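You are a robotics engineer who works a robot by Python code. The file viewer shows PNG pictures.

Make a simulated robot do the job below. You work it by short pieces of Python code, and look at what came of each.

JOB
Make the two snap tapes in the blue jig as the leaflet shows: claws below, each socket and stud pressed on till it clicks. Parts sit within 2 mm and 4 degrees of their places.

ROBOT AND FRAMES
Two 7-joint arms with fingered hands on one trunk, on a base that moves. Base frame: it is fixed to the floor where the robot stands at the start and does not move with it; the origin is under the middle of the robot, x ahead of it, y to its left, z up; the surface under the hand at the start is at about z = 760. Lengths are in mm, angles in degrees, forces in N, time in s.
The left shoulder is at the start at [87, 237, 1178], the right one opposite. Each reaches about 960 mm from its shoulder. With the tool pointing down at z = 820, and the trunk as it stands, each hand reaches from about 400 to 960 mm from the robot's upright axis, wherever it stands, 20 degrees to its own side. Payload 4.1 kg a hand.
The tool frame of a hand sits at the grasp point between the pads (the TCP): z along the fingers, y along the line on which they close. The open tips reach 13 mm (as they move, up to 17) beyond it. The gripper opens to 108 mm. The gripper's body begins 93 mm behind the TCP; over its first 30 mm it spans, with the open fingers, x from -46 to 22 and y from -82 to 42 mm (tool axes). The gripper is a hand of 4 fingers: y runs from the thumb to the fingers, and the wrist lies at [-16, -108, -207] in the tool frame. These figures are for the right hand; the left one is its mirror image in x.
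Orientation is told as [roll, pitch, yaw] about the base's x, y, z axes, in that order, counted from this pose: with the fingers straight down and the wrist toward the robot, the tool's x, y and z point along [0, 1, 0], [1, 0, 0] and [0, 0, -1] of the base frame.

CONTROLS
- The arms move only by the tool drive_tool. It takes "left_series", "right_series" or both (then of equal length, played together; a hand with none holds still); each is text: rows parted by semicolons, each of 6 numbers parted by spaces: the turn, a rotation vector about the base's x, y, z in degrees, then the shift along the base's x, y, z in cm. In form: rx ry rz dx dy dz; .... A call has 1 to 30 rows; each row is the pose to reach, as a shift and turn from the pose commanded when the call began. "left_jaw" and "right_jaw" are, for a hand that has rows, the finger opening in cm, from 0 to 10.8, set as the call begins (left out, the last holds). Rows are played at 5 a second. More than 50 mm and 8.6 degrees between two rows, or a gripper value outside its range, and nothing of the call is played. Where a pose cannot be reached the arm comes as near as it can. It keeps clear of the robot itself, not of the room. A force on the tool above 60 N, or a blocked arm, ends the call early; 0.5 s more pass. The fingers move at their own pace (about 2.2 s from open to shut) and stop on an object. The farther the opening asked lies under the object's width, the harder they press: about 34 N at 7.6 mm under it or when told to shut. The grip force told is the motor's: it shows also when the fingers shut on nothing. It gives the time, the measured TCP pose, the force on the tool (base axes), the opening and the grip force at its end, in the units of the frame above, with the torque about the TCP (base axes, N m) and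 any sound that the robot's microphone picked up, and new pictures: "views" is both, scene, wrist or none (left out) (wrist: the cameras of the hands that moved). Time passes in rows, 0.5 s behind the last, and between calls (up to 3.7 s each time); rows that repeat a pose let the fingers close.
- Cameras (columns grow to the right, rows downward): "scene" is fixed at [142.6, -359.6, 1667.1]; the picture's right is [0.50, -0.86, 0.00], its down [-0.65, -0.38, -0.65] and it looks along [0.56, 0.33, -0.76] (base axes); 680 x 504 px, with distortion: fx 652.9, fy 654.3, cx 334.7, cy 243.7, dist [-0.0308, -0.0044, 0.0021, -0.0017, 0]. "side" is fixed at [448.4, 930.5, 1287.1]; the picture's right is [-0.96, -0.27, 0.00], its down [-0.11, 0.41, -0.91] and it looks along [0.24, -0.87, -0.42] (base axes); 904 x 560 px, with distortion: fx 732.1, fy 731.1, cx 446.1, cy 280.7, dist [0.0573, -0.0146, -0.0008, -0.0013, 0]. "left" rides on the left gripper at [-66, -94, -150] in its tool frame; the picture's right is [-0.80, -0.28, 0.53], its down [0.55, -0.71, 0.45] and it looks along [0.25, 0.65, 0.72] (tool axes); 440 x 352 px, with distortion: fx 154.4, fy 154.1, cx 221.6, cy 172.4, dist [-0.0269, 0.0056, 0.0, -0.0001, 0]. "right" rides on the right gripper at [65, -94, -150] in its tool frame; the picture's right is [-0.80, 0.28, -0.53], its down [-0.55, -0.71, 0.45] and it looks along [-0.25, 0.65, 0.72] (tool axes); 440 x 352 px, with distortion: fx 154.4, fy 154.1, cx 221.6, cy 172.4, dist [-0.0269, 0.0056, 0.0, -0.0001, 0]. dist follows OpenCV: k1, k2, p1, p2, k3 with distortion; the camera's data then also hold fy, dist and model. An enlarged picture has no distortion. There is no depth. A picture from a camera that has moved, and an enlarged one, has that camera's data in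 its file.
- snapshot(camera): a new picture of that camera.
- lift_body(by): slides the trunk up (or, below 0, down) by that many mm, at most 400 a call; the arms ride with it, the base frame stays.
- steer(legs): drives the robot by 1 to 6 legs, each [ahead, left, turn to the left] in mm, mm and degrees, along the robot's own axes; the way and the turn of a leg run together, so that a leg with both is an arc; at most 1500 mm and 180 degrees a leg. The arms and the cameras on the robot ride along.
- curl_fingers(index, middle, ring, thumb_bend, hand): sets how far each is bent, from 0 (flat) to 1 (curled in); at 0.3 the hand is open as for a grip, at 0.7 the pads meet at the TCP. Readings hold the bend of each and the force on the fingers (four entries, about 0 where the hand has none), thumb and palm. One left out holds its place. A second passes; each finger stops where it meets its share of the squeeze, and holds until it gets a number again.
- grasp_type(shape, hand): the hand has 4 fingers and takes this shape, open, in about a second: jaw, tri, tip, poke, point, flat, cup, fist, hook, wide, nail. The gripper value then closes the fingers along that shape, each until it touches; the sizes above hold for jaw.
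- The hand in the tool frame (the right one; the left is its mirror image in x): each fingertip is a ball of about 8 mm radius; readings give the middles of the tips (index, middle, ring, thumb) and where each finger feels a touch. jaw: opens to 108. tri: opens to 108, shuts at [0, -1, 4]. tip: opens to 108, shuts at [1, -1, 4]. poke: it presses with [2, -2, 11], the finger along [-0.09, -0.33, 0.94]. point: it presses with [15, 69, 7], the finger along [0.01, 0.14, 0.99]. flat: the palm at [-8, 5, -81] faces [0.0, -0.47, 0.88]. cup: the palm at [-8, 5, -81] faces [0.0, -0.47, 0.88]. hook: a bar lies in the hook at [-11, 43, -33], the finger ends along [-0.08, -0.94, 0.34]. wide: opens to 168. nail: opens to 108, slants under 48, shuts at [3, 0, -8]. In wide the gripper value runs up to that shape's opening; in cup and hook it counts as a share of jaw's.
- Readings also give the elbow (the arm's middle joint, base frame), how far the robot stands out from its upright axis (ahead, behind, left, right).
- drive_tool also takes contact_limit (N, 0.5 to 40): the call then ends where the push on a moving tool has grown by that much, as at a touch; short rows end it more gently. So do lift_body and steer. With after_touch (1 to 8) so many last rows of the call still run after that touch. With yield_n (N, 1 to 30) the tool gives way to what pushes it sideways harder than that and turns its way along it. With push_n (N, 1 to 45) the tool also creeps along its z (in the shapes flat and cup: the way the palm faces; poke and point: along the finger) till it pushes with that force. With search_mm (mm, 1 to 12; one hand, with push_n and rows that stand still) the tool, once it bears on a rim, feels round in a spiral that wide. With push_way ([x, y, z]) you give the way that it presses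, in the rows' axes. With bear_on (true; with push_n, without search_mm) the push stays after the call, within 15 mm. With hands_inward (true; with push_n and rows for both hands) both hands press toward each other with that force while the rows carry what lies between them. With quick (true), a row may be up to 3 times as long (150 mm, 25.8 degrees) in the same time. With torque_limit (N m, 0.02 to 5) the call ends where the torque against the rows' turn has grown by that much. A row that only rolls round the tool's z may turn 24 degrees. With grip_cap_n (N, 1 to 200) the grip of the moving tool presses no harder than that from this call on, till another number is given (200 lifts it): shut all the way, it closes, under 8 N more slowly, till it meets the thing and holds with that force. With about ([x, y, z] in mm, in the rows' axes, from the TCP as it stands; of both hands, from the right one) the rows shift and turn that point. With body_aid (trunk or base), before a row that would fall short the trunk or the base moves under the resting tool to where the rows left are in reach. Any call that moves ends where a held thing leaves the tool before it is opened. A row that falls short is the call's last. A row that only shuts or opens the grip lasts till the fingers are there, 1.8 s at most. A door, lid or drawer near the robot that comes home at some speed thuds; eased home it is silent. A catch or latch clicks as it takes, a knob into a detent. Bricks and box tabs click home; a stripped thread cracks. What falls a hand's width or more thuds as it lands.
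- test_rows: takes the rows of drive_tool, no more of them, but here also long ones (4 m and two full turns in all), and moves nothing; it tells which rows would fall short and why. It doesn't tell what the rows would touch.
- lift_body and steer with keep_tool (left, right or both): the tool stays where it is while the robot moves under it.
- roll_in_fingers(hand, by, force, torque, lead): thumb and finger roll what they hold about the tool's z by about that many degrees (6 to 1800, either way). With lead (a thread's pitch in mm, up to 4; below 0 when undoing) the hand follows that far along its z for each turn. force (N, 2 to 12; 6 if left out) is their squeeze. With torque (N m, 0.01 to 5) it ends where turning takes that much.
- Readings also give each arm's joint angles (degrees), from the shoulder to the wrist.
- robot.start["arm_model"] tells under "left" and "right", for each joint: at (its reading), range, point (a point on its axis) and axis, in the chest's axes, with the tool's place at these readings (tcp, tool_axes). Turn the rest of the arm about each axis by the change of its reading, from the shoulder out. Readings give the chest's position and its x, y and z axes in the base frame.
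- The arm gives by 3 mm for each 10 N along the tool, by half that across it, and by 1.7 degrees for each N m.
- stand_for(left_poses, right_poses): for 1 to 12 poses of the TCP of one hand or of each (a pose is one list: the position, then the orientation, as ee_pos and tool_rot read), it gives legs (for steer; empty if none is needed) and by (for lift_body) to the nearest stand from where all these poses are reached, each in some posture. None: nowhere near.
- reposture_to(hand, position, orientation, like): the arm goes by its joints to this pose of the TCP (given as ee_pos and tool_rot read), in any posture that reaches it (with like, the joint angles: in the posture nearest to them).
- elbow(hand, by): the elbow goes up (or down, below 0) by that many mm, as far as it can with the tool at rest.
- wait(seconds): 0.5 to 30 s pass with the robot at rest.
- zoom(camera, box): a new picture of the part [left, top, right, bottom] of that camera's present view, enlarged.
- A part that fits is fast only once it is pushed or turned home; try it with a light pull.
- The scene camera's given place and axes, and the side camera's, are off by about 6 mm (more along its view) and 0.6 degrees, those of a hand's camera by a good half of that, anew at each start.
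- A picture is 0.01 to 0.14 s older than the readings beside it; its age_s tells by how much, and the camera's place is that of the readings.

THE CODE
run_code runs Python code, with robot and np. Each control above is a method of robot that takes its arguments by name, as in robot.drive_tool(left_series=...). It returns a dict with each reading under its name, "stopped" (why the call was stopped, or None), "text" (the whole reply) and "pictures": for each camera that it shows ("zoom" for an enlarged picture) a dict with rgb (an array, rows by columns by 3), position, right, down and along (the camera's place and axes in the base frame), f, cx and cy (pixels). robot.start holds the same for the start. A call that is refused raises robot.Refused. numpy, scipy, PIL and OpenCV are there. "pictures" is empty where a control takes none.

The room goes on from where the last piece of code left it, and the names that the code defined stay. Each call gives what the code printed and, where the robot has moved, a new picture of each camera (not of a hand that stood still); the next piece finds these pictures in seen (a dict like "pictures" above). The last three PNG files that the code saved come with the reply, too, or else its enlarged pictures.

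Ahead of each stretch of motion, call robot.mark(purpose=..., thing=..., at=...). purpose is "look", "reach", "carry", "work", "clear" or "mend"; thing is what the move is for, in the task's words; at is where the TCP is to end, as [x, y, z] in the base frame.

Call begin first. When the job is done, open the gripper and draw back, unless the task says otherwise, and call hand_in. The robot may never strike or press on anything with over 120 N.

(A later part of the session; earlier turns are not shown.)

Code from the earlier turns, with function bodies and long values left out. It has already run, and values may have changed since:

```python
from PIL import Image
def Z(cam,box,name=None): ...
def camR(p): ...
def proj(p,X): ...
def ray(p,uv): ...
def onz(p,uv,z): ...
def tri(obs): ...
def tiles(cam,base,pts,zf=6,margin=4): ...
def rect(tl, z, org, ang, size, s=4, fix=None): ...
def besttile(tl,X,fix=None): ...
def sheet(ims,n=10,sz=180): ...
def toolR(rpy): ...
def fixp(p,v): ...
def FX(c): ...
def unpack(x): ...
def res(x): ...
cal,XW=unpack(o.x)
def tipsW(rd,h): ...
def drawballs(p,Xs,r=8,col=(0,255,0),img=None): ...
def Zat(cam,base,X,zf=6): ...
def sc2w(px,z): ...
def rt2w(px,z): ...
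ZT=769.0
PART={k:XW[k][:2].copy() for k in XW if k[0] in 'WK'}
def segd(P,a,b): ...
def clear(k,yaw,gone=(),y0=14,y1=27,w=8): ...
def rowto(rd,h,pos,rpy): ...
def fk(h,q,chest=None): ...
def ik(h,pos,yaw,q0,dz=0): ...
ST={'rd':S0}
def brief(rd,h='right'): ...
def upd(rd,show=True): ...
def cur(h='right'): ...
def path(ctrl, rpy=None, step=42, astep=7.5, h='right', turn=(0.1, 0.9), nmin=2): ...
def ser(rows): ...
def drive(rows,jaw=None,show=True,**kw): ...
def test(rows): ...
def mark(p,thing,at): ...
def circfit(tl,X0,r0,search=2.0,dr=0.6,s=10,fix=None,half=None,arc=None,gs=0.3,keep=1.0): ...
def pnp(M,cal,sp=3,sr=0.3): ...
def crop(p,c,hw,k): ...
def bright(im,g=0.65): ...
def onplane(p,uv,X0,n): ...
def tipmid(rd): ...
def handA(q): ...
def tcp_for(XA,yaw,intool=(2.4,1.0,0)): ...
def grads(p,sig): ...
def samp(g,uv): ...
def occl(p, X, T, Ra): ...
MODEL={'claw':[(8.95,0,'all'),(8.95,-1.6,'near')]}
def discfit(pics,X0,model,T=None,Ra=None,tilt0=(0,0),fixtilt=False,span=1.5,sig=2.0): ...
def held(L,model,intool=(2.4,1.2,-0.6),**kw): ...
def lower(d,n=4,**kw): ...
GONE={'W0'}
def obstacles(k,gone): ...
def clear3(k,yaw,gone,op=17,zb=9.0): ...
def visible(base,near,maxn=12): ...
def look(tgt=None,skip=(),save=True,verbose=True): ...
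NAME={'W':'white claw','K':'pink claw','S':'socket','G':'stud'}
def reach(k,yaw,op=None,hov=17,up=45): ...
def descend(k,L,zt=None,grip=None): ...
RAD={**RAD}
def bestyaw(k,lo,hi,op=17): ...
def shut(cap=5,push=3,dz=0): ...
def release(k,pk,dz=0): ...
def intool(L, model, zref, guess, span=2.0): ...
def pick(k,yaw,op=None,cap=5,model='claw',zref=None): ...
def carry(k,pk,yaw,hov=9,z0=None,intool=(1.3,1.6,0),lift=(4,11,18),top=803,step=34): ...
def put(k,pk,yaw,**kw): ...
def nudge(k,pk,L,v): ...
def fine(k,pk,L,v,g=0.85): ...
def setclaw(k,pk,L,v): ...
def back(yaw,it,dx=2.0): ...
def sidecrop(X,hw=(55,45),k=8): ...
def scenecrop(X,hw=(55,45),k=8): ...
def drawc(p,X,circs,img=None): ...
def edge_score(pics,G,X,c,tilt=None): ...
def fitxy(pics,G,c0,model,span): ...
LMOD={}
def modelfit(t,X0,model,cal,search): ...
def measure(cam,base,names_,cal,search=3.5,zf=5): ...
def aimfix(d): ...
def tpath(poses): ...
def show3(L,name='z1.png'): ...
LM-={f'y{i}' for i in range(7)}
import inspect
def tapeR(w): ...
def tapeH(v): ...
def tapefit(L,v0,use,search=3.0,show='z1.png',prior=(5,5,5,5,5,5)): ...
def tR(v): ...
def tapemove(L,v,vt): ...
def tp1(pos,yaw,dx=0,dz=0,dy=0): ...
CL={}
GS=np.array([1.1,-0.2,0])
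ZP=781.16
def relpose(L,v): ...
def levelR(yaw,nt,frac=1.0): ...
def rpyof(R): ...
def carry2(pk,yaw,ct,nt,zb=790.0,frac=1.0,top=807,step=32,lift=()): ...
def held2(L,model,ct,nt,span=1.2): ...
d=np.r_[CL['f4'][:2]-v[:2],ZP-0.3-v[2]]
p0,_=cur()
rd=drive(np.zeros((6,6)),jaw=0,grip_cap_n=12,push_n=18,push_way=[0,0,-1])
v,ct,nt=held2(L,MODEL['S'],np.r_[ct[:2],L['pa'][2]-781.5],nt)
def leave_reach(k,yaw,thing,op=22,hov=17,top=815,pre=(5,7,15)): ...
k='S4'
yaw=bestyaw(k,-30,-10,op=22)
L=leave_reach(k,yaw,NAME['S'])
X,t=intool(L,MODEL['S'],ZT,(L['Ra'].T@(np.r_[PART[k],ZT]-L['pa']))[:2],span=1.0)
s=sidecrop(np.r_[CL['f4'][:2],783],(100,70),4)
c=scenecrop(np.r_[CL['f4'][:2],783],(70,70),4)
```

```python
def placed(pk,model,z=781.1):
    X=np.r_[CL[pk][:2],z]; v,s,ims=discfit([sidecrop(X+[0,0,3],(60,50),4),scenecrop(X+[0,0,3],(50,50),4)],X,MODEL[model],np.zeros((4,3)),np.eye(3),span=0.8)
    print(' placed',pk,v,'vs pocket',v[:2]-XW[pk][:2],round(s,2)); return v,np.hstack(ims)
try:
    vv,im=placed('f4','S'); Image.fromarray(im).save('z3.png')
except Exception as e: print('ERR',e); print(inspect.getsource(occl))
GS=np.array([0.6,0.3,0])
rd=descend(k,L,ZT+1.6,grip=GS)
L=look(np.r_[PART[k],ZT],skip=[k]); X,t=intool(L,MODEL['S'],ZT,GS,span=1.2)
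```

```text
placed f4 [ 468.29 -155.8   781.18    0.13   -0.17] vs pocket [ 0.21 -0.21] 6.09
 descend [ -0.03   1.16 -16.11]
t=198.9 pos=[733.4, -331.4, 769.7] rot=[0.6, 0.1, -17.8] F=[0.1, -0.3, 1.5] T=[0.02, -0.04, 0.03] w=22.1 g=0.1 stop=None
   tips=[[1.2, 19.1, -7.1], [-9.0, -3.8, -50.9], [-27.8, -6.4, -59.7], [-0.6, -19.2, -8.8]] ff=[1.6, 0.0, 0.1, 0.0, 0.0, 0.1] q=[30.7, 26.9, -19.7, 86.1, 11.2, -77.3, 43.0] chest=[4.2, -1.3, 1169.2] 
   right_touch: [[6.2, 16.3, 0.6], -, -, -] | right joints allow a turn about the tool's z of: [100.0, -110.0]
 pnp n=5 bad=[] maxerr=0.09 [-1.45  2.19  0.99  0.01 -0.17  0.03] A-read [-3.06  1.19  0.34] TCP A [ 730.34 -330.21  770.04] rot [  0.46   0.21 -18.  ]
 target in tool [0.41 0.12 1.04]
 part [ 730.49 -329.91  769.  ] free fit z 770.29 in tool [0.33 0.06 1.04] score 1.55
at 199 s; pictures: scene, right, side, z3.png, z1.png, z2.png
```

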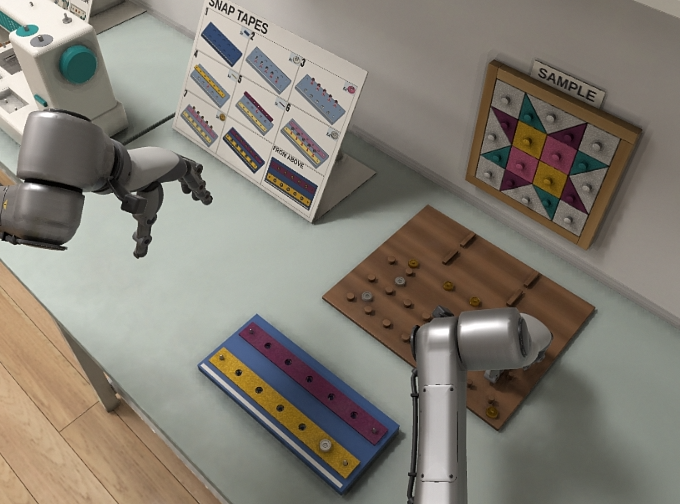

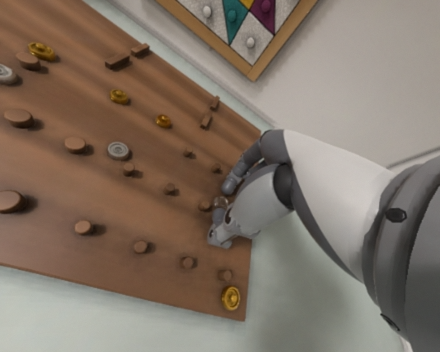

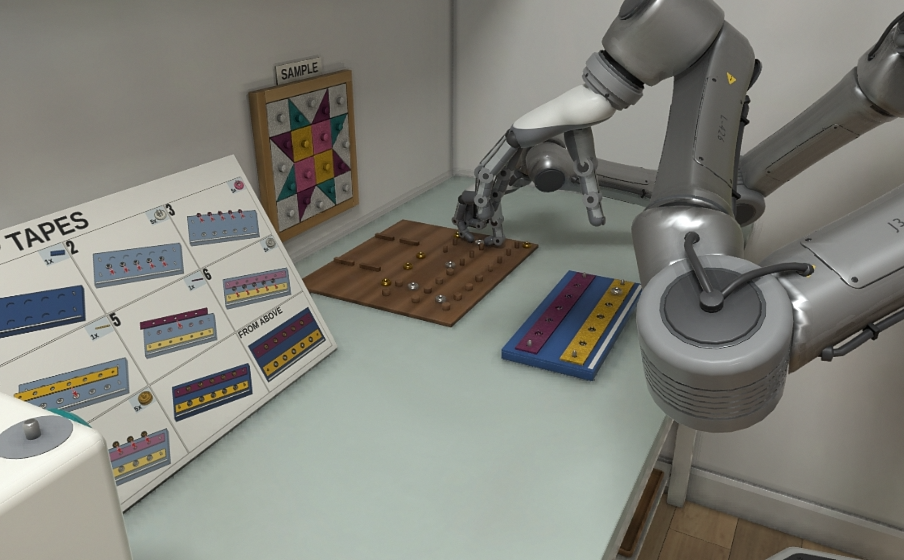

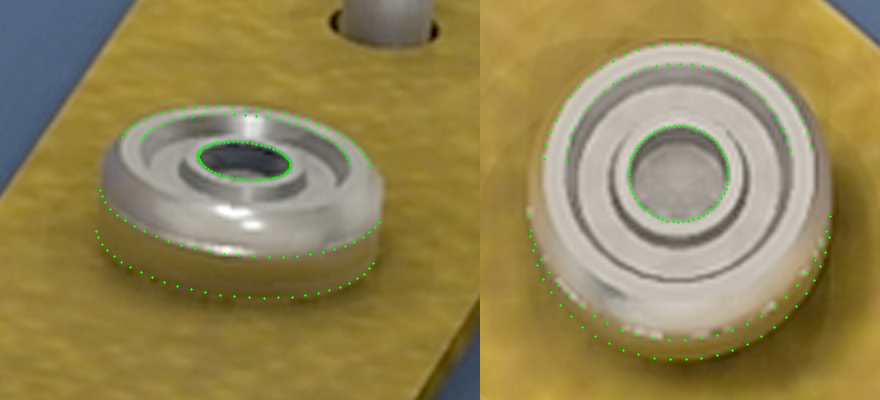

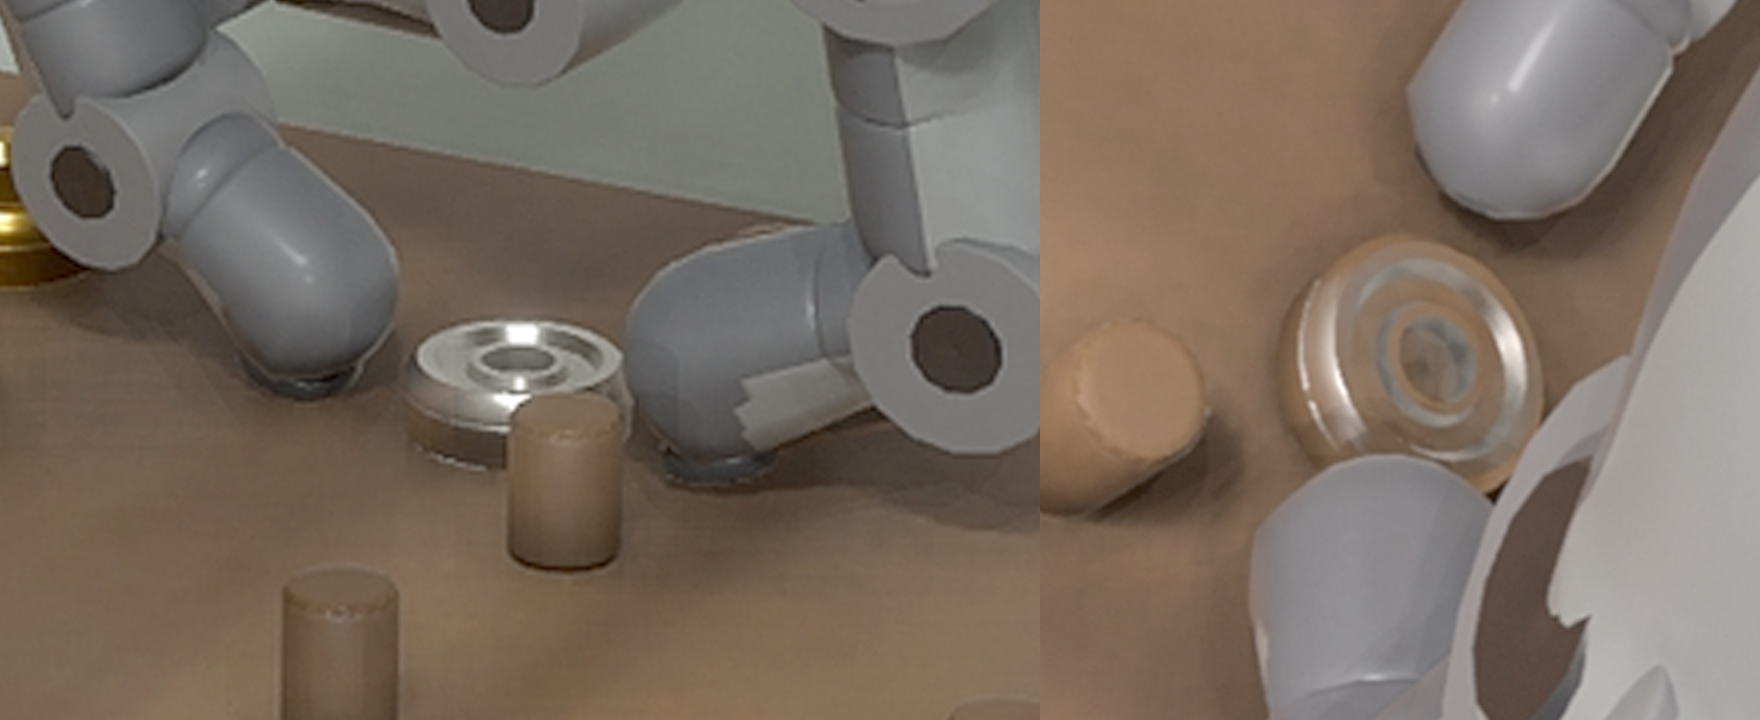

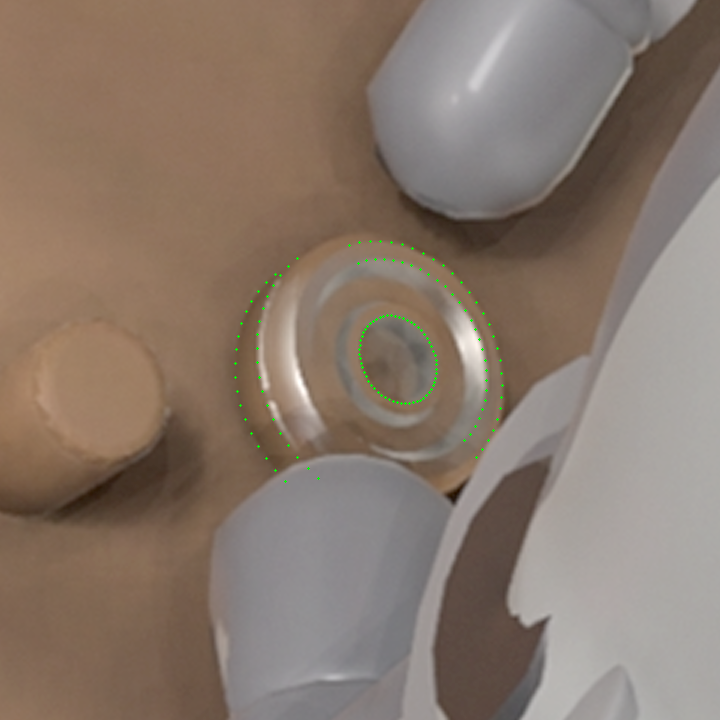

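```python
def shutcheck(k,d,cap=5):
    rd=drive(np.tile(np.r_[0,0,0,np.array(d)/10],(3,1)),jaw=0,grip_cap_n=cap); LM.discard(k)
    L=look(np.r_[PART[k],ZT]); M_=MODEL[k[0]]
    X=L['pa']+L['Ra']@np.array([0.6,0.7,0]); X[2]=ZT
    v,s,ims=discfit([L['sa2'],L['wa2']],X,M_,L['T'],L['Ra'],span=0.9); Image.fromarray(np.hstack(ims)).save('z1.png')
    ct,nt=relpose(L,v); print(' part',v,'in tool',ct,round(s,2)); return L,v,ct,nt
L,v,ct,nt=shutcheck(k,[0,0,2.0])
```

```text
t=199.9 pos=[732.9, -331.5, 771.4] rot=[0.6, 0.2, -17.7] F=[0.2, 0.9, 1.7] T=[0.02, -0.01, 0.01] w=11.8 g=5.0 stop=None
   tips=[[2.5, 13.4, -8.5], [-8.8, -3.3, -53.7], [-26.7, -7.3, -62.2], [0.3, -14.8, -9.5]] ff=[2.8, 0.0, 0.0, 0.0, 2.8, 0.1] q=[30.7, 26.9, -19.7, 86.3, 11.3, -77.6, 43.0] chest=[4.1, -1.3, 1169.2] 
   left_mean force: [0.06, 0.19, 0.28] | right_mean force: [0.39, -0.05, 0.85] | right_touch: [[1.8, 7.5, -3.2], -, -, [0.1, -8.7, -2.6]] | right joints allow a turn about the tool's z of: [100.0, -110.0]
 pnp n=5 bad=[] maxerr=0.11 [-0.28  3.04 -0.56  0.03 -0.24  0.05] A-read [-2.97  1.54 -0.38] TCP A [ 729.93 -329.96  771.02] rot [  0.44   0.19 -18.01]
 target in tool [0.29 0.59 2.02]
 part [ 730.52 -329.28  769.26    0.1    -1.47] in tool [0.82 0.36 1.76] 2.54
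at 200 s; pictures: scene, right, side, z1.png
```

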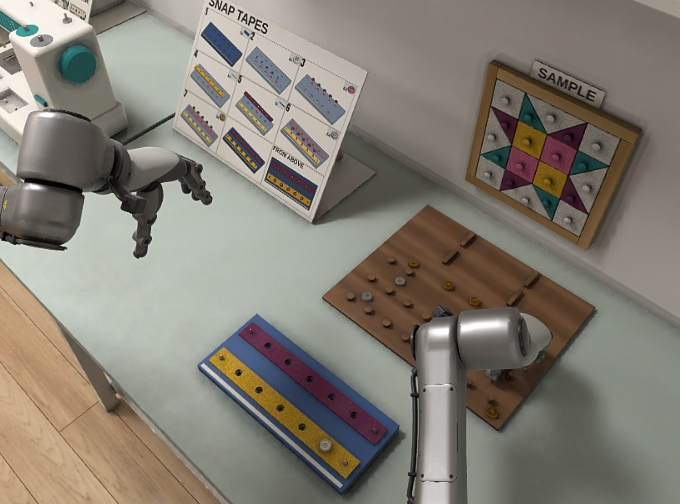

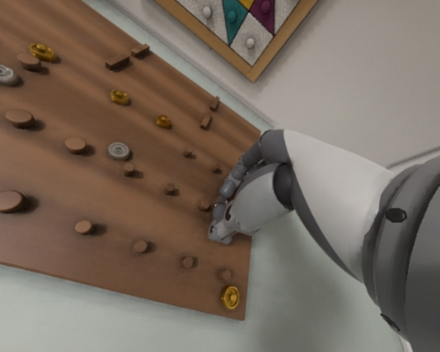

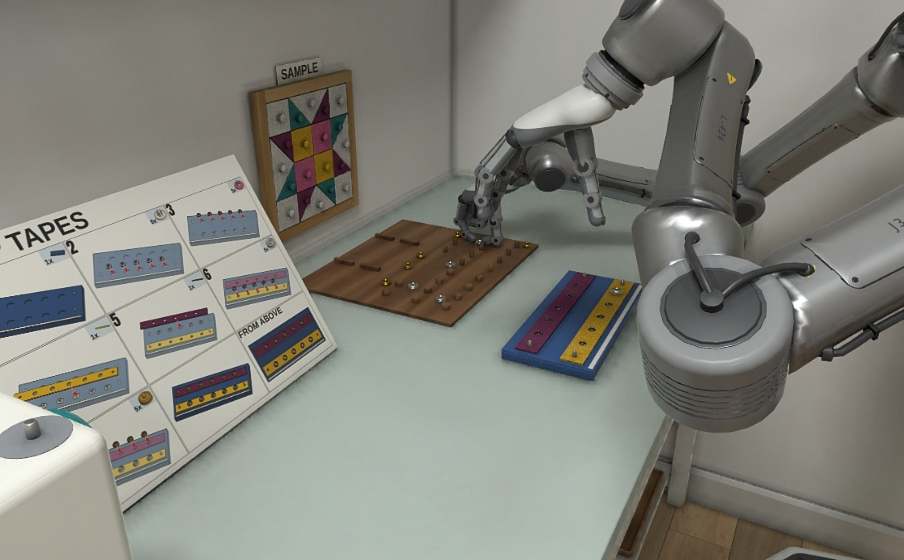

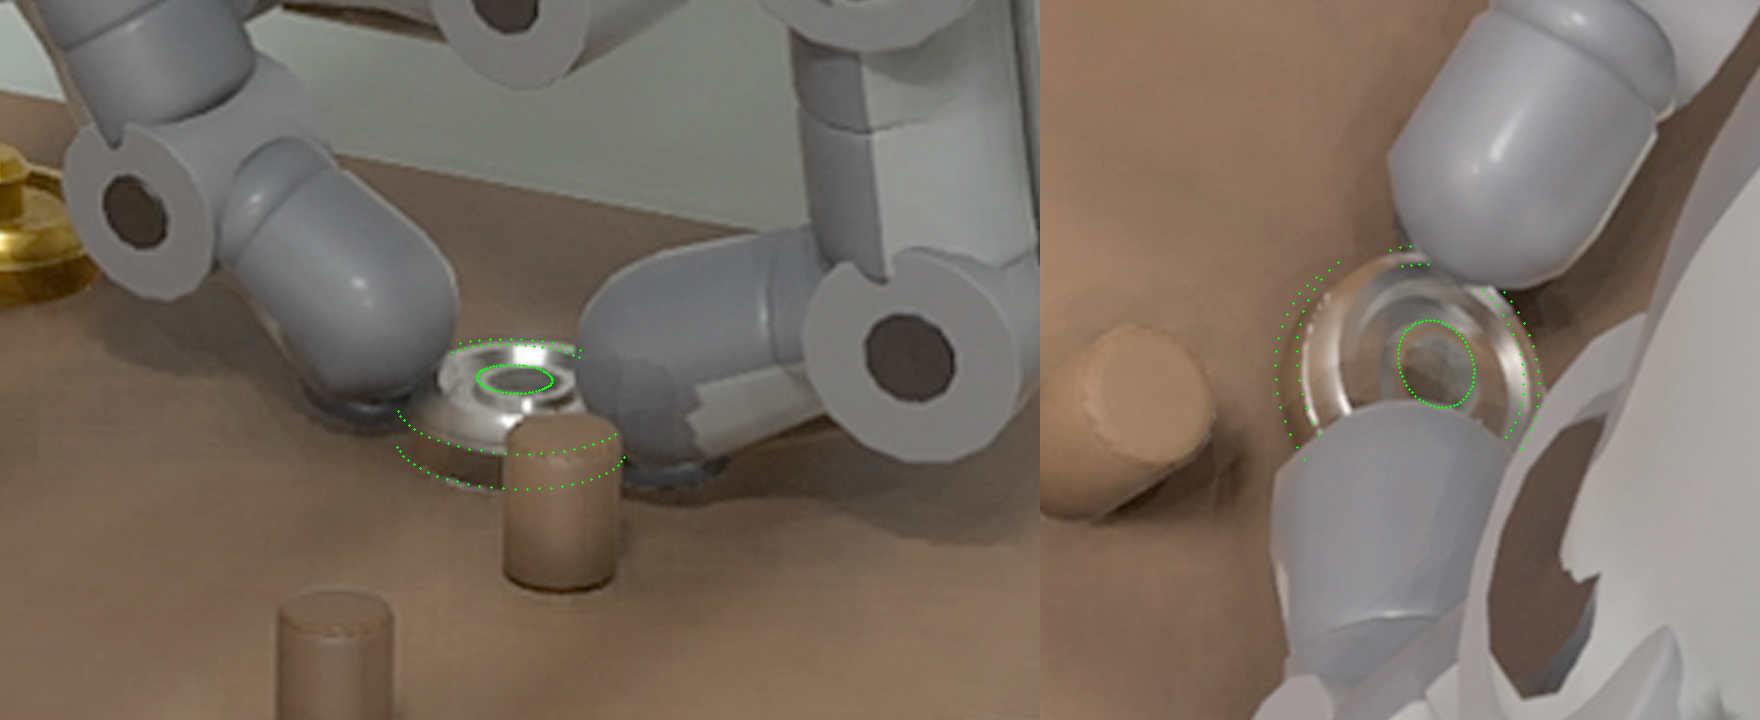

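```python
def liftcheck(k,pk,ct,nt,z=(0.5,4,11,18,24)):
    mark('carry',NAME[k[0]],tcp_for(np.r_[CL[pk][:2],ZP+3.5],-11,(0.3,1,0)))
    rows=np.zeros((len(z),6)); rows[:,5]=np.array(z)/10
    drive(rows); GONE.add(k); L=look(None)
    return (L,)+held2(L,MODEL[k[0]],np.r_[ct[:2],3.0],nt,span=1.4)
L,v,ct,nt=liftcheck(k,'f3',ct,nt)
```

```text
t=201.3 pos=[732.7, -330.2, 795.3] rot=[0.6, 0.2, -17.8] F=[0.1, -0.3, 0.1] T=[-0.02, 0.02, 0.0] w=11.9 g=3.4 stop=None
   tips=[[2.5, 13.4, -8.5], [-8.5, -4.2, -58.0], [-26.6, -5.4, -65.8], [0.9, -14.4, -8.1]] ff=[2.2, 0.0, 0.0, 0.0, 2.2, 0.1] q=[31.8, 27.5, -18.7, 88.7, 12.3, -81.0, 42.5] chest=[4.3, -1.3, 1169.1] 
   right_touch: [[1.3, 8.7, -1.4], -, -, [0.5, -8.2, -1.6]] | right joints allow a turn about the tool's z of: [110.0, -110.0]
 pnp n=5 bad=[] maxerr=0.08 [-2.13  1.86  0.9   0.02 -0.2   0.12] A-read [-2.81  0.41 -0.29] TCP A [ 729.89 -329.79  795.01] rot [  0.44   0.21 -18.03]
part [ 729.95 -329.88  791.86    0.27    1.88] score 3.05 in tool [-0.1   0.1   3.15]
at 201 s; pictures: scene, right, side, z1.png
```

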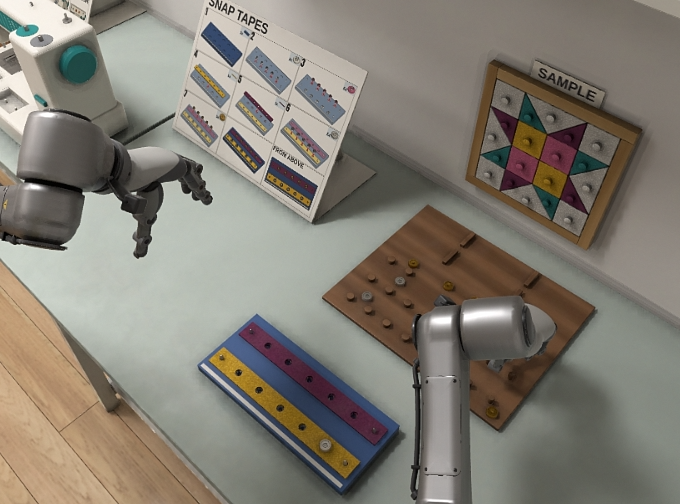

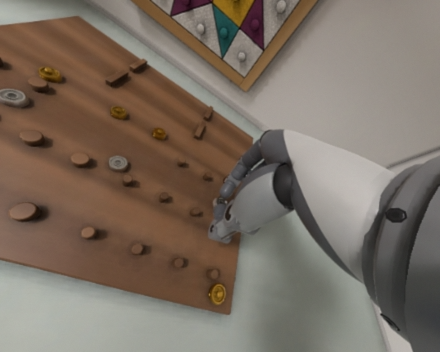

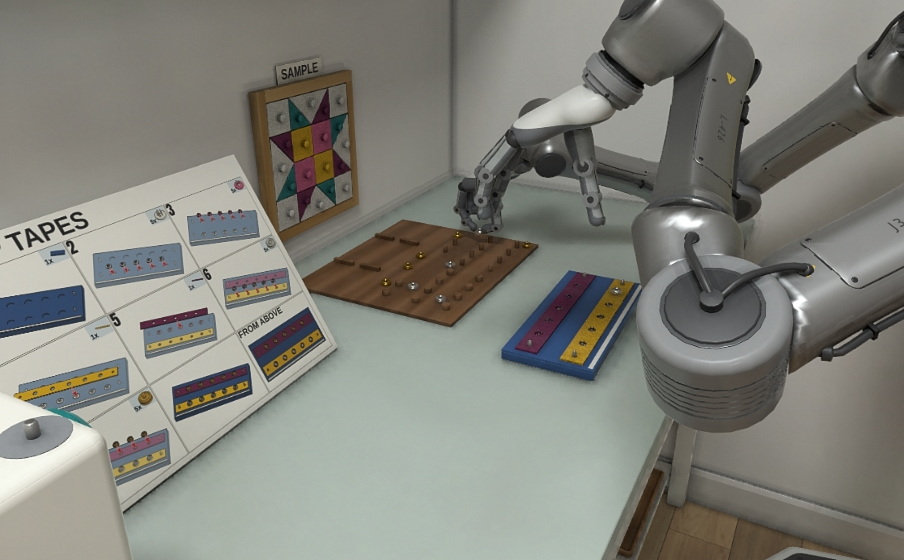

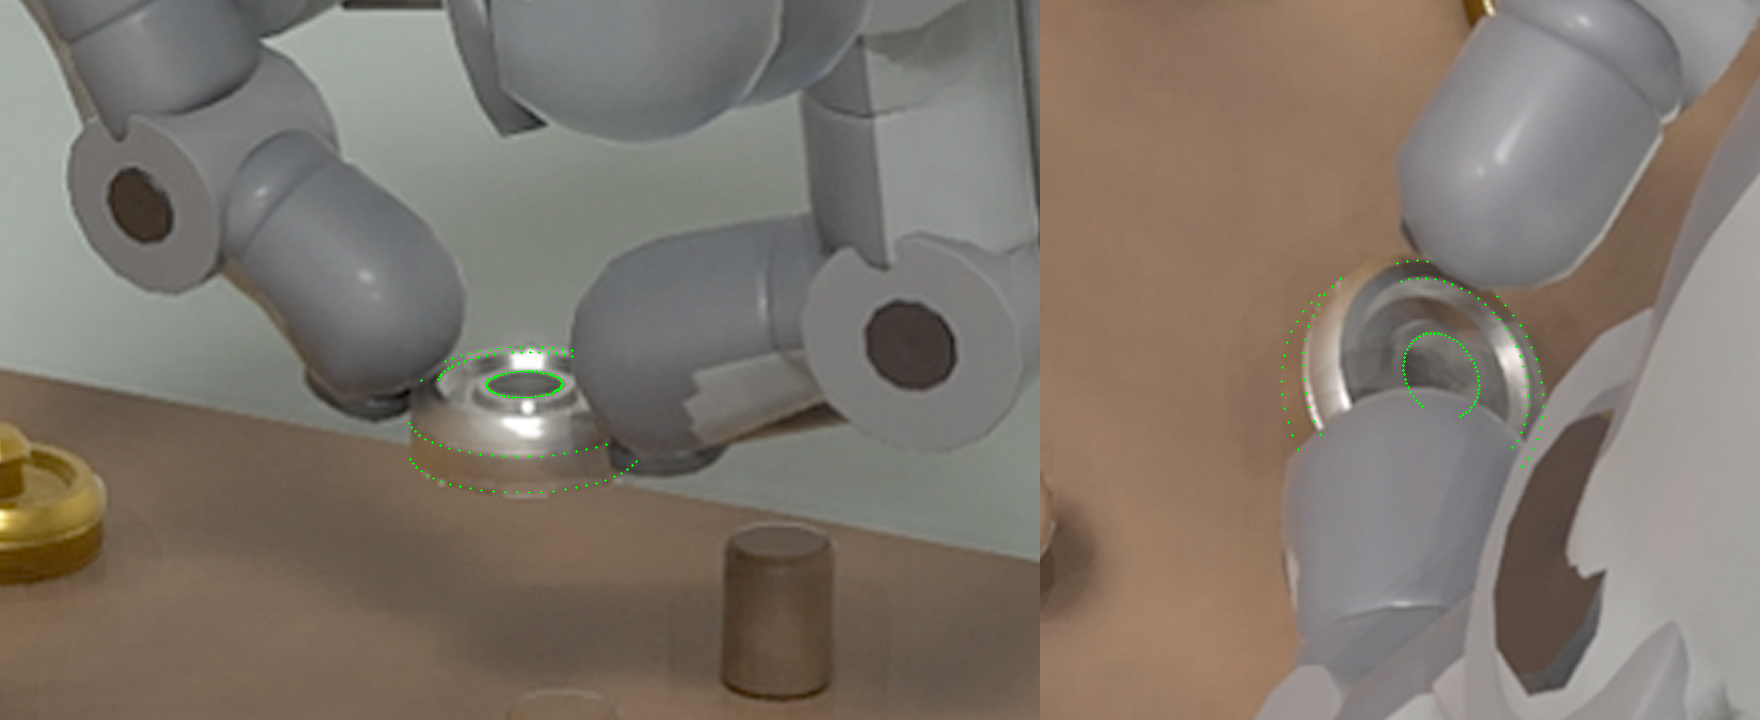

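```python
def addLM(pk,model,v):
    n='D'+pk; XW[n]=np.r_[v[:2],781.16+4.5]; LMOD[n]=LMOD[model+'0']; RAD[n]=9.5; LM.add(n); LM.discard({'f':'y','b':'p'}[pk[0]]+str(int(pk[1])+1))
print(XW['S0'])
addLM('f4','S',vv)
pk='f3'
L=carry2(pk,-11,ct,nt)
v,ct,nt=held2(L,MODEL['S'],ct,nt); print('err',v[:3]-CL[pk])
```

```text
[735.99 -79.44 773.5 ]
test: every row is in reach
t=204.8 pos=[477.7, -112.9, 791.3] rot=[0.0, -1.7, -11.1] F=[0.4, 0.1, 0.2] T=[0.0, -0.02, 0.01] w=10.3 g=2.9 stop=None
   tips=[[1.9, 12.8, -7.2], [-8.5, -4.2, -58.0], [-27.2, -6.8, -66.4], [0.9, -14.4, -8.1]] ff=[2.3, 0.0, 0.0, 0.1, 2.3, 0.1] q=[11.3, 14.6, -45.4, 128.5, -16.3, -105.3, 55.1] chest=[5.0, 1.0, 1169.3] 
   right_touch: [[1.7, 8.5, -0.4], -, -, [-0.4, -8.6, -1.5]] | right joints allow a turn about the tool's z of: [30.0, -340.0]
 pnp n=7 bad=[] maxerr=0.06 [-1.26  0.88  2.07  0.05 -0.15  0.1 ] A-read [-1.78  0.4   0.95] TCP A [ 475.92 -112.5   792.25] rot [  0.07  -1.65 -11.34]
 target in tool [ 0.55 -0.2   7.78]
part [ 476.03 -112.18  788.85    0.23    2.27] score 4.02 in tool [ 0.33 -0.05  3.4 ]
err [-0.02 -0.22  4.38]
at 205 s; pictures: scene, right, side, z1.png
```

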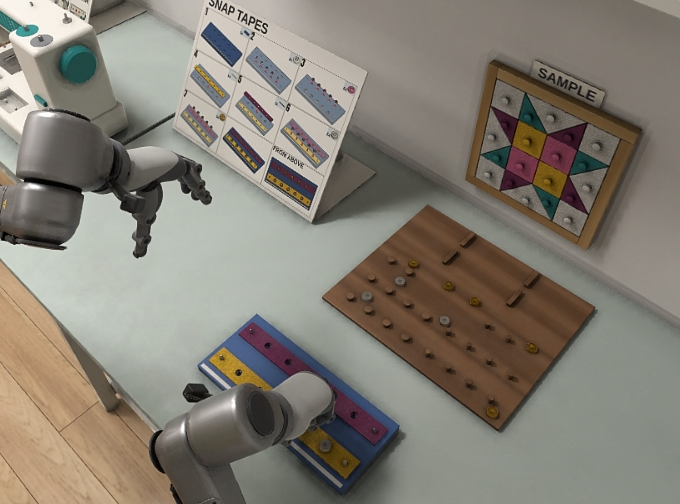

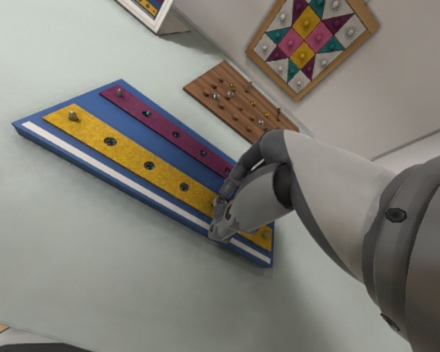

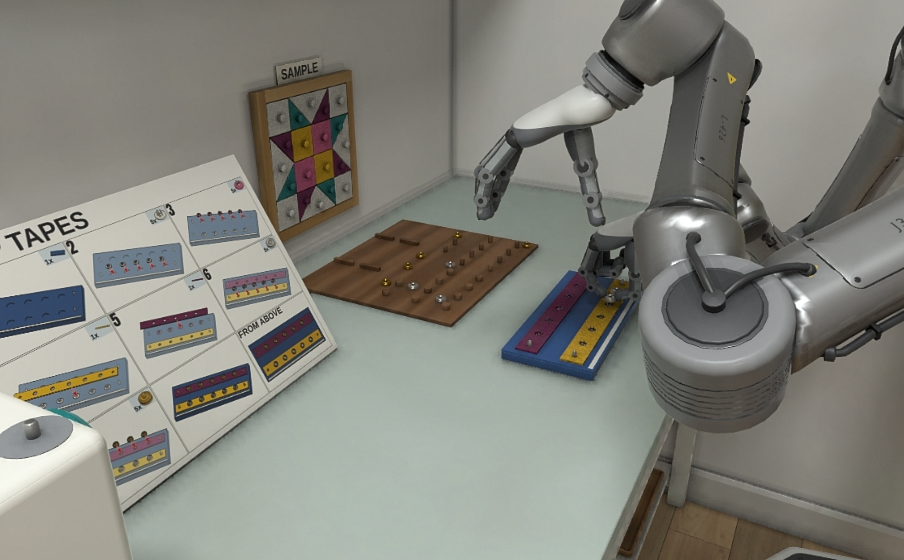

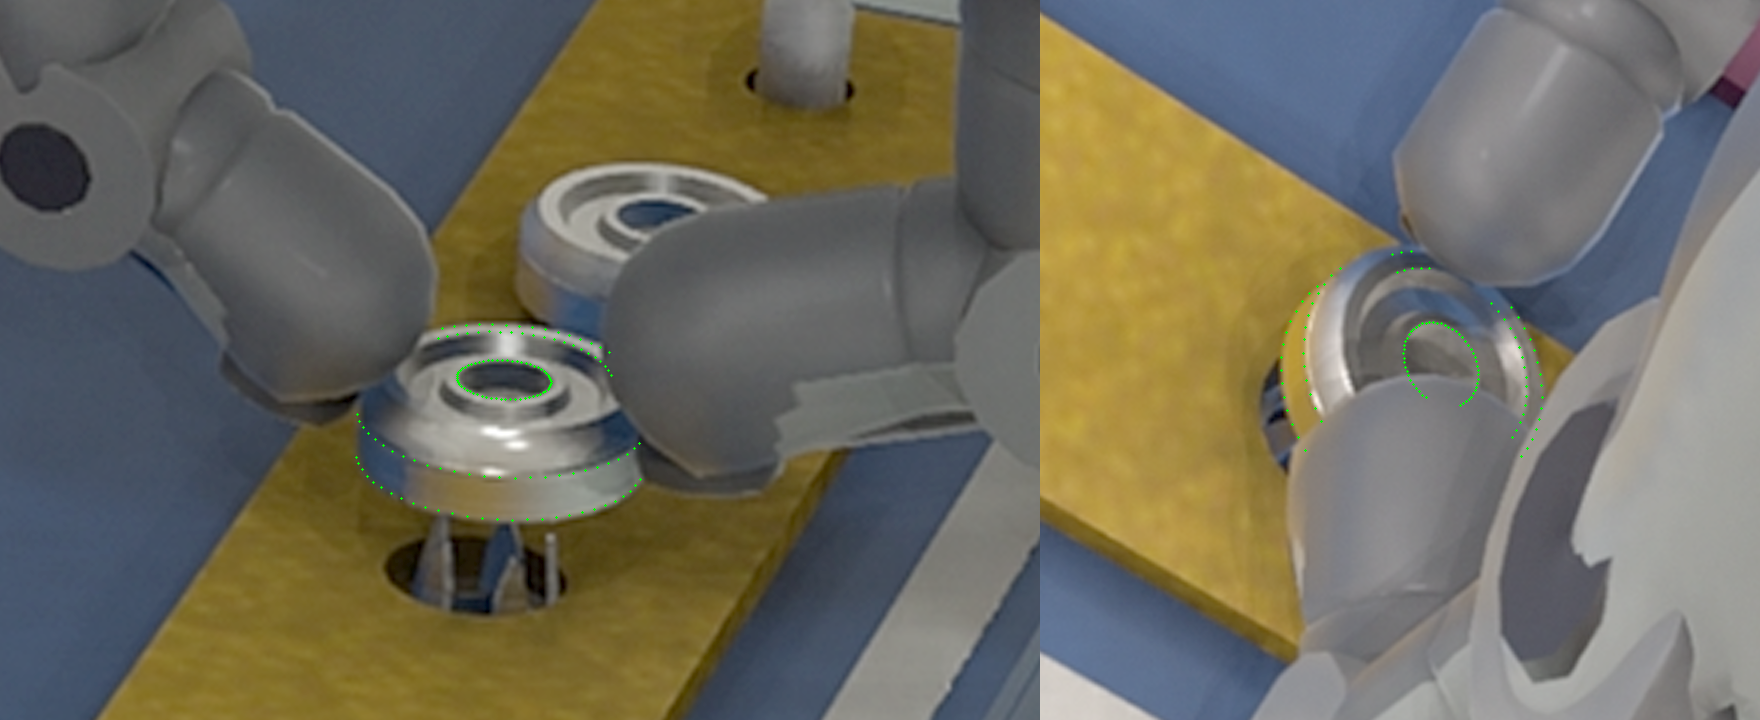

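```python
def hole(pk): return {'f':'y','b':'p'}[pk[0]]+str(int(pk[1])+1)
def setdown(pk,m,L,v,ct,nt,bx=0.3,by=0.2):
    d=np.r_[CL[pk][:2]-v[:2],ZP-0.3-v[2]]; d[0]+=bx; d[1]+=by; print(' lower',d)
    rd=lower(d,n=5,contact_limit=3)
    L=look(CL[pk],skip=[hole(pk)]); v,ct,nt=held2(L,MODEL[m],ct,nt,span=0.8); e=v[:3]-np.r_[CL[pk][:2],ZP]; print(' err',e)
    return L,v,ct,nt,(np.linalg.norm(e[:2])<0.9 and e[2]<1.5 and np.hypot(*v[3:5])<5)
def press(pk,m,ct,nt,F=18,cap=12):
    p0,_=cur(); mark('work',NAME[m],p0-[0,0,2])
    rd=drive(np.zeros((6,6)),jaw=0,grip_cap_n=cap,push_n=F,push_way=[0,0,-1]); print(' HEARD',rd.get('heard'))
    L=look(CL[pk],skip=[hole(pk)]); v,ct,nt=held2(L,MODEL[m],np.r_[ct[:2],L['pa'][2]-781.1],nt,span=0.8); print(' err',v[:3]-np.r_[CL[pk][:2],ZP])
    return L,v,ct,nt,rd.get('heard')
L,v,ct,nt,ok=setdown(pk,'S',L,v,ct,nt)
if ok: L,v,ct,nt,h=press(pk,'S',ct,nt)
```

```text
lower [ 0.32  0.42 -7.99]
t=206.3 pos=[478.3, -113.5, 785.0] rot=[0.1, -1.7, -11.1] F=[0.7, 0.9, 0.8] T=[0.0, -0.02, 0.01] w=10.6 g=4.2 stop=None
   tips=[[1.9, 12.8, -7.2], [-8.5, -4.2, -58.0], [-27.2, -6.8, -66.4], [0.9, -14.4, -8.1]] ff=[3.5, 0.0, 0.0, 0.0, 3.1, 0.0] q=[10.7, 14.8, -45.5, 127.6, -16.3, -103.9, 55.4] chest=[4.8, 1.2, 1169.3] 
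   right_touch: [[0.8, 9.6, -0.1], -, -, [0.3, -8.1, -0.7]] | right joints allow a turn about the tool's z of: [40.0, -340.0]
 pnp n=7 bad=[] maxerr=0.1 [-0.63  1.13  1.24  0.08 -0.2   0.11] A-read [-2.05  1.26  0.27] TCP A [ 476.25 -112.24  785.27] rot [  0.18  -1.56 -11.3 ]
 target in tool [ 0.24 -0.27  0.8 ]
part [ 476.25 -111.9   782.05    0.05    2.21] score 4.0 in tool [ 0.33 -0.15  3.23]
 err [0.2  0.06 0.89]
t=208.0 pos=[478.3, -112.4, 781.2] rot=[0.4, -1.8, -11.2] F=[-1.0, -0.5, 16.6] T=[0.01, 0.01, 0.02] w=14.7 g=5.3 stop=None
   tips=[[2.7, 12.4, -7.9], [-9.6, -3.1, -62.0], [-27.8, -4.3, -69.1], [1.4, -15.4, -10.3]] ff=[12.5, 0.0, 0.1, 0.0, 11.2, 0.0] q=[10.4, 14.8, -45.4, 127.2, -16.5, -103.0, 55.6] chest=[2.6, -0.1, 1170.6] 
   left_mean force: [-0.14, 0.11, -0.14] | right_mean force: [-0.12, -0.08, 14.44] | right_touch: [[1.7, 9.0, -2.6], -, -, [-0.2, -8.6, -2.8]] | right joints allow a turn about the tool's z of: [40.0, -340.0] | heard: snap
 HEARD snap
 pnp n=7 bad=[] maxerr=0.13 [ 0.2   0.48  0.7   0.06 -0.19  0.14] A-read [-1.66  0.18  1.75] TCP A [ 476.64 -112.22  782.95] rot [  0.38  -1.78 -11.35]
 target in tool [ 0.15 -0.58 -1.54]
part [ 476.45 -111.67  780.99   -0.36   -0.25] score 3.64 in tool [ 0.48 -0.36  1.96]
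 err [ 0.39  0.29 -0.17]
at 208 s; pictures: scene, right, side, z1.png
```

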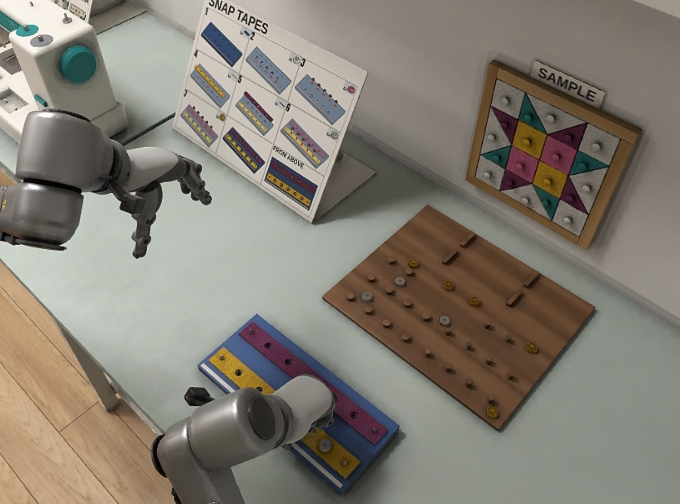

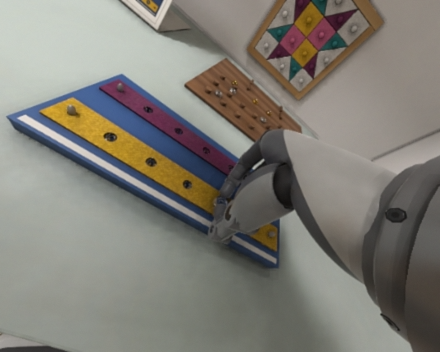

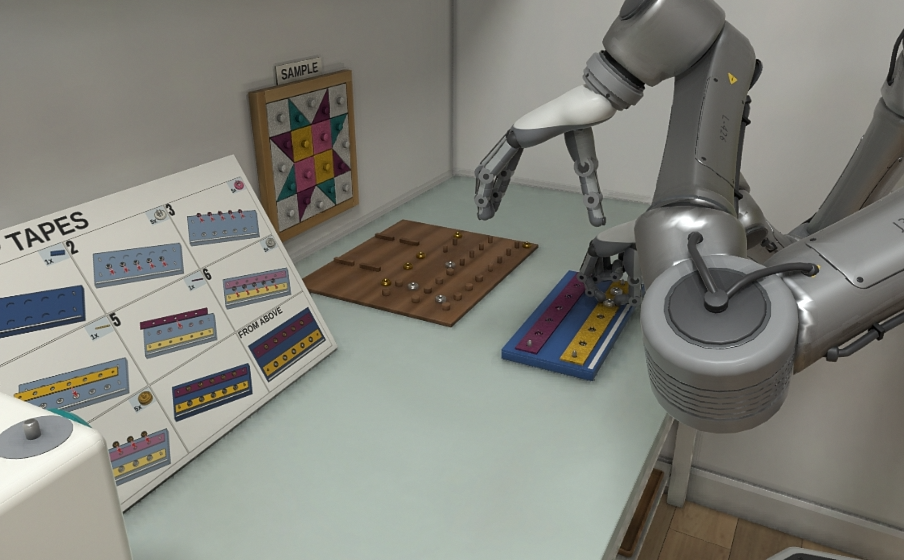

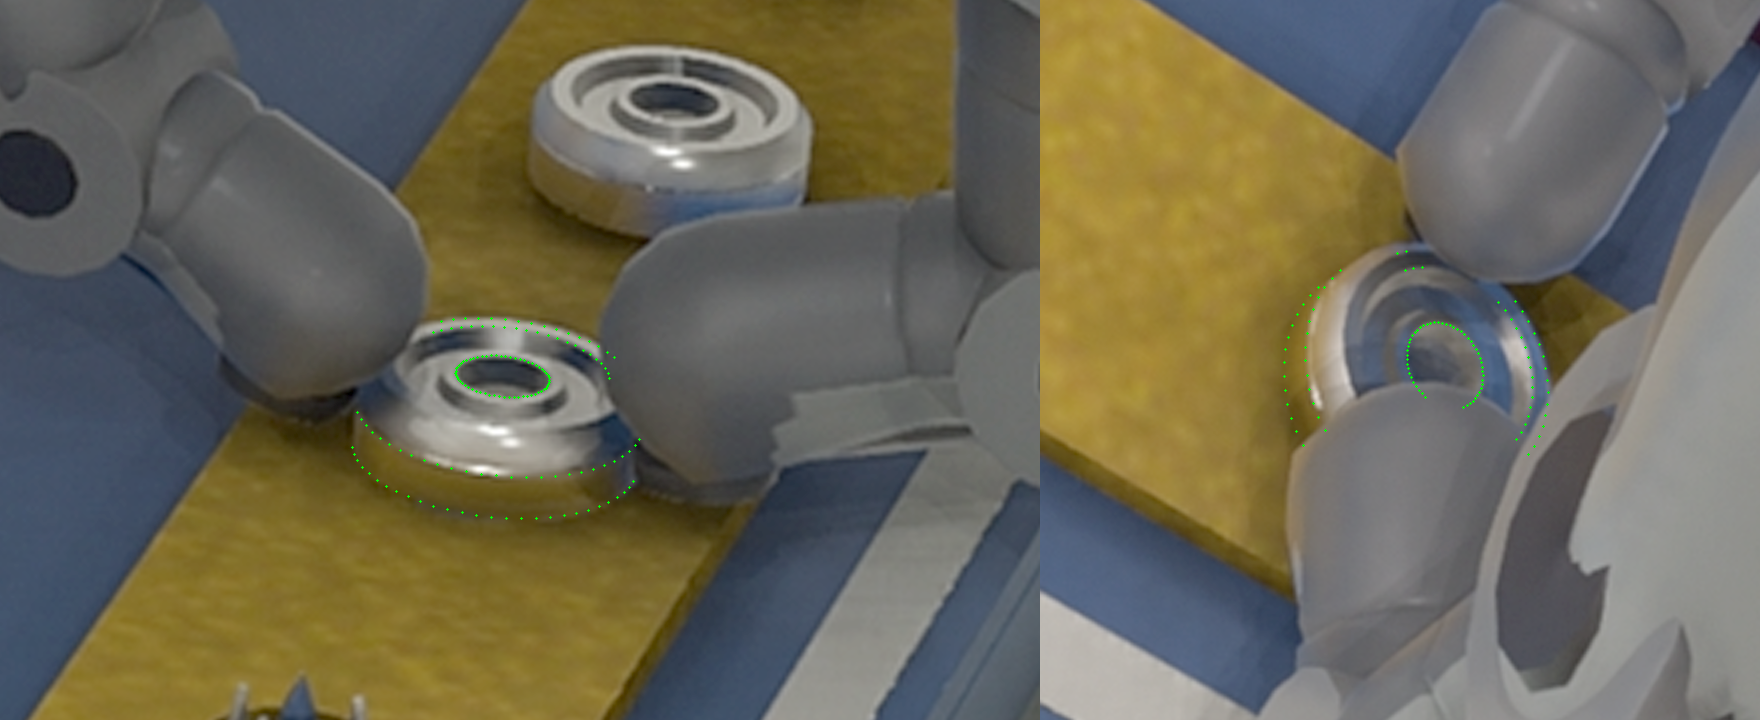

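```python
def fetch(k,yaw,prev,hz=2.5):
    M_=MODEL[k[0]]
    L=leave_reach(k,yaw,NAME[prev])
    if L is None or L['n']<3: return L,None,None,None,False
    X,t=intool(L,M_,ZT,(L['Ra'].T@(np.r_[PART[k],ZT]-L['pa']))[:2],span=1.0); print(' seen - known',X[:2]-PART[k])
    if np.linalg.norm(X[:2]-PART[k])>1.2: return L,None,None,None,False
    keep=PART[k].copy(); PART[k]=(keep+X[:2])/2; rd=descend(k,L,ZT+hz-0.3,grip=GS); PART[k]=keep
    L=look(np.r_[PART[k],ZT],skip=[k]); X,t=intool(L,M_,ZT,GS,span=1.2)
    if not(abs(t[0]-GS[0])<1.4 and abs(t[1]-GS[1])<1.8 and 0.5<t[2]<4.2) or rd['stopped']: return L,None,None,None,False
    d=L['Ra']@np.array([t[0]-GS[0] if abs(t[0]-GS[0])>0.45 else 0,0,0]); d[2]=hz-t[2] if abs(hz-t[2])>0.5 else 0; d[2]*=1.3; print(' shut with',d)
    L,v,ct,nt=shutcheck(k,d); ff=ST['rd']['right_finger forces']
    return L,v,ct,nt,(ff[0]>1.5 and ff[4]>1.5 and -0.7<ct[0]<1.9 and ct[2]<3.6)
k='S2'; yaw=bestyaw(k,-34,-14,op=22)
L,v,ct,nt,ok=fetch(k,yaw,'S'); print(ok)
vv,im=placed('f3','S'); Image.fromarray(im).save('z3.png')
```

```text
yaw -26 clear 9.5
test: every row is in reach
t=211.9 pos=[758.4, -212.5, 784.6] rot=[0.2, -0.1, -25.9] F=[-0.3, -0.3, 0.1] T=[0.01, -0.02, -0.02] w=22.2 g=0.0 stop=None
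   tips=[[2.5, 18.9, -7.9], [-8.8, -4.2, -50.8], [-26.8, -7.8, -59.9], [0.1, -19.3, -9.4]] ff=[0.0, 0.0, 0.0, 0.0, 0.1, 0.0] q=[38.9, 15.4, -25.5, 78.8, 0.1, -85.1, 56.5] chest=[4.3, 1.4, 1169.4] 
   right joints allow a turn about the tool's z of: [80.0, -120.0]
 pnp n=5 bad=[] maxerr=0.21 [-0.63  1.61 -0.46 -0.13 -0.27  0.02] A-read [-3.21 -0.34  1.27] TCP A [ 755.19 -212.84  785.87] rot [  0.21   0.13 -26.09]
 target in tool [-0.39  1.37 16.87]
 part [ 756.18 -213.78  769.  ] free fit z 770.42 in tool [-0.47  1.34 16.87] score 1.37
 seen - known [-0.06 -0.06]
 descend [  0.49  -1.32 -14.67]
t=213.2 pos=[760.2, -216.4, 770.9] rot=[0.2, -0.2, -25.9] F=[1.3, -1.0, 0.6] T=[0.03, -0.01, 0.04] w=22.2 g=0.0 stop=None
   tips=[[2.5, 18.9, -7.9], [-8.8, -4.2, -50.8], [-26.8, -7.8, -59.9], [0.1, -19.3, -9.4]] ff=[0.1, 0.1, 0.1, 0.0, 0.0, 0.0] q=[38.2, 15.2, -25.8, 77.4, -0.4, -83.0, 56.9] chest=[4.5, 1.4, 1169.4] 
   right joints allow a turn about the tool's z of: [70.0, -120.0]
 pnp n=5 bad=[] maxerr=0.08 [-0.72  2.09  0.01 -0.03 -0.21  0.16] A-read [-3.97  1.65  0.88] TCP A [ 756.23 -214.75  771.78] rot [  0.31  -0.07 -26.06]
 target in tool [ 0.91 -0.45  2.78]
 part [ 756.15 -213.8   769.  ] free fit z 770.23 in tool [ 0.8  -0.49  2.78] score 1.61
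 shut with [0. 0. 0.]
t=214.9 pos=[759.4, -216.8, 772.5] rot=[0.2, -0.3, -25.9] F=[-0.9, -0.3, 2.6] T=[0.02, -0.02, -0.01] w=9.1 g=5.1 stop=None
   tips=[[2.8, 13.4, -7.0], [-9.4, -3.7, -60.3], [-27.7, -6.6, -67.6], [1.0, -14.1, -8.0]] ff=[5.4, 0.0, 0.1, 0.0, 5.0, 0.1] q=[38.2, 15.3, -25.8, 77.5, -0.4, -83.1, 56.9] chest=[4.0, 1.5, 1169.4] 
   left_mean force: [-0.12, -0.09, -0.05] | right_mean force: [-0.15, -0.11, 1.2] | right_touch: [[1.1, 9.0, -1.4], -, -, [0.7, -8.4, -0.8]] | right joints allow a turn about the tool's z of: [70.0, -120.0]
 pnp n=5 bad=[] maxerr=0.09 [ 0.27  2.56  0.43 -0.01 -0.23  0.2 ] A-read [-3.18  1.81  0.06] TCP A [ 756.22 -214.99  772.56] rot [  0.35  -0.15 -26.08]
 target in tool [ 1.13 -0.55  3.57]
 part [ 756.91 -214.28  769.1    -0.65    1.15] in tool [0.92 0.3  3.47] 2.85
True
 placed f3 [ 476.3  -111.89  781.25    0.     -0.24] vs pocket [-0.51 -0.34] 6.17
at 215 s; pictures: scene, right, side, z2.png, z1.png, z3.png
```

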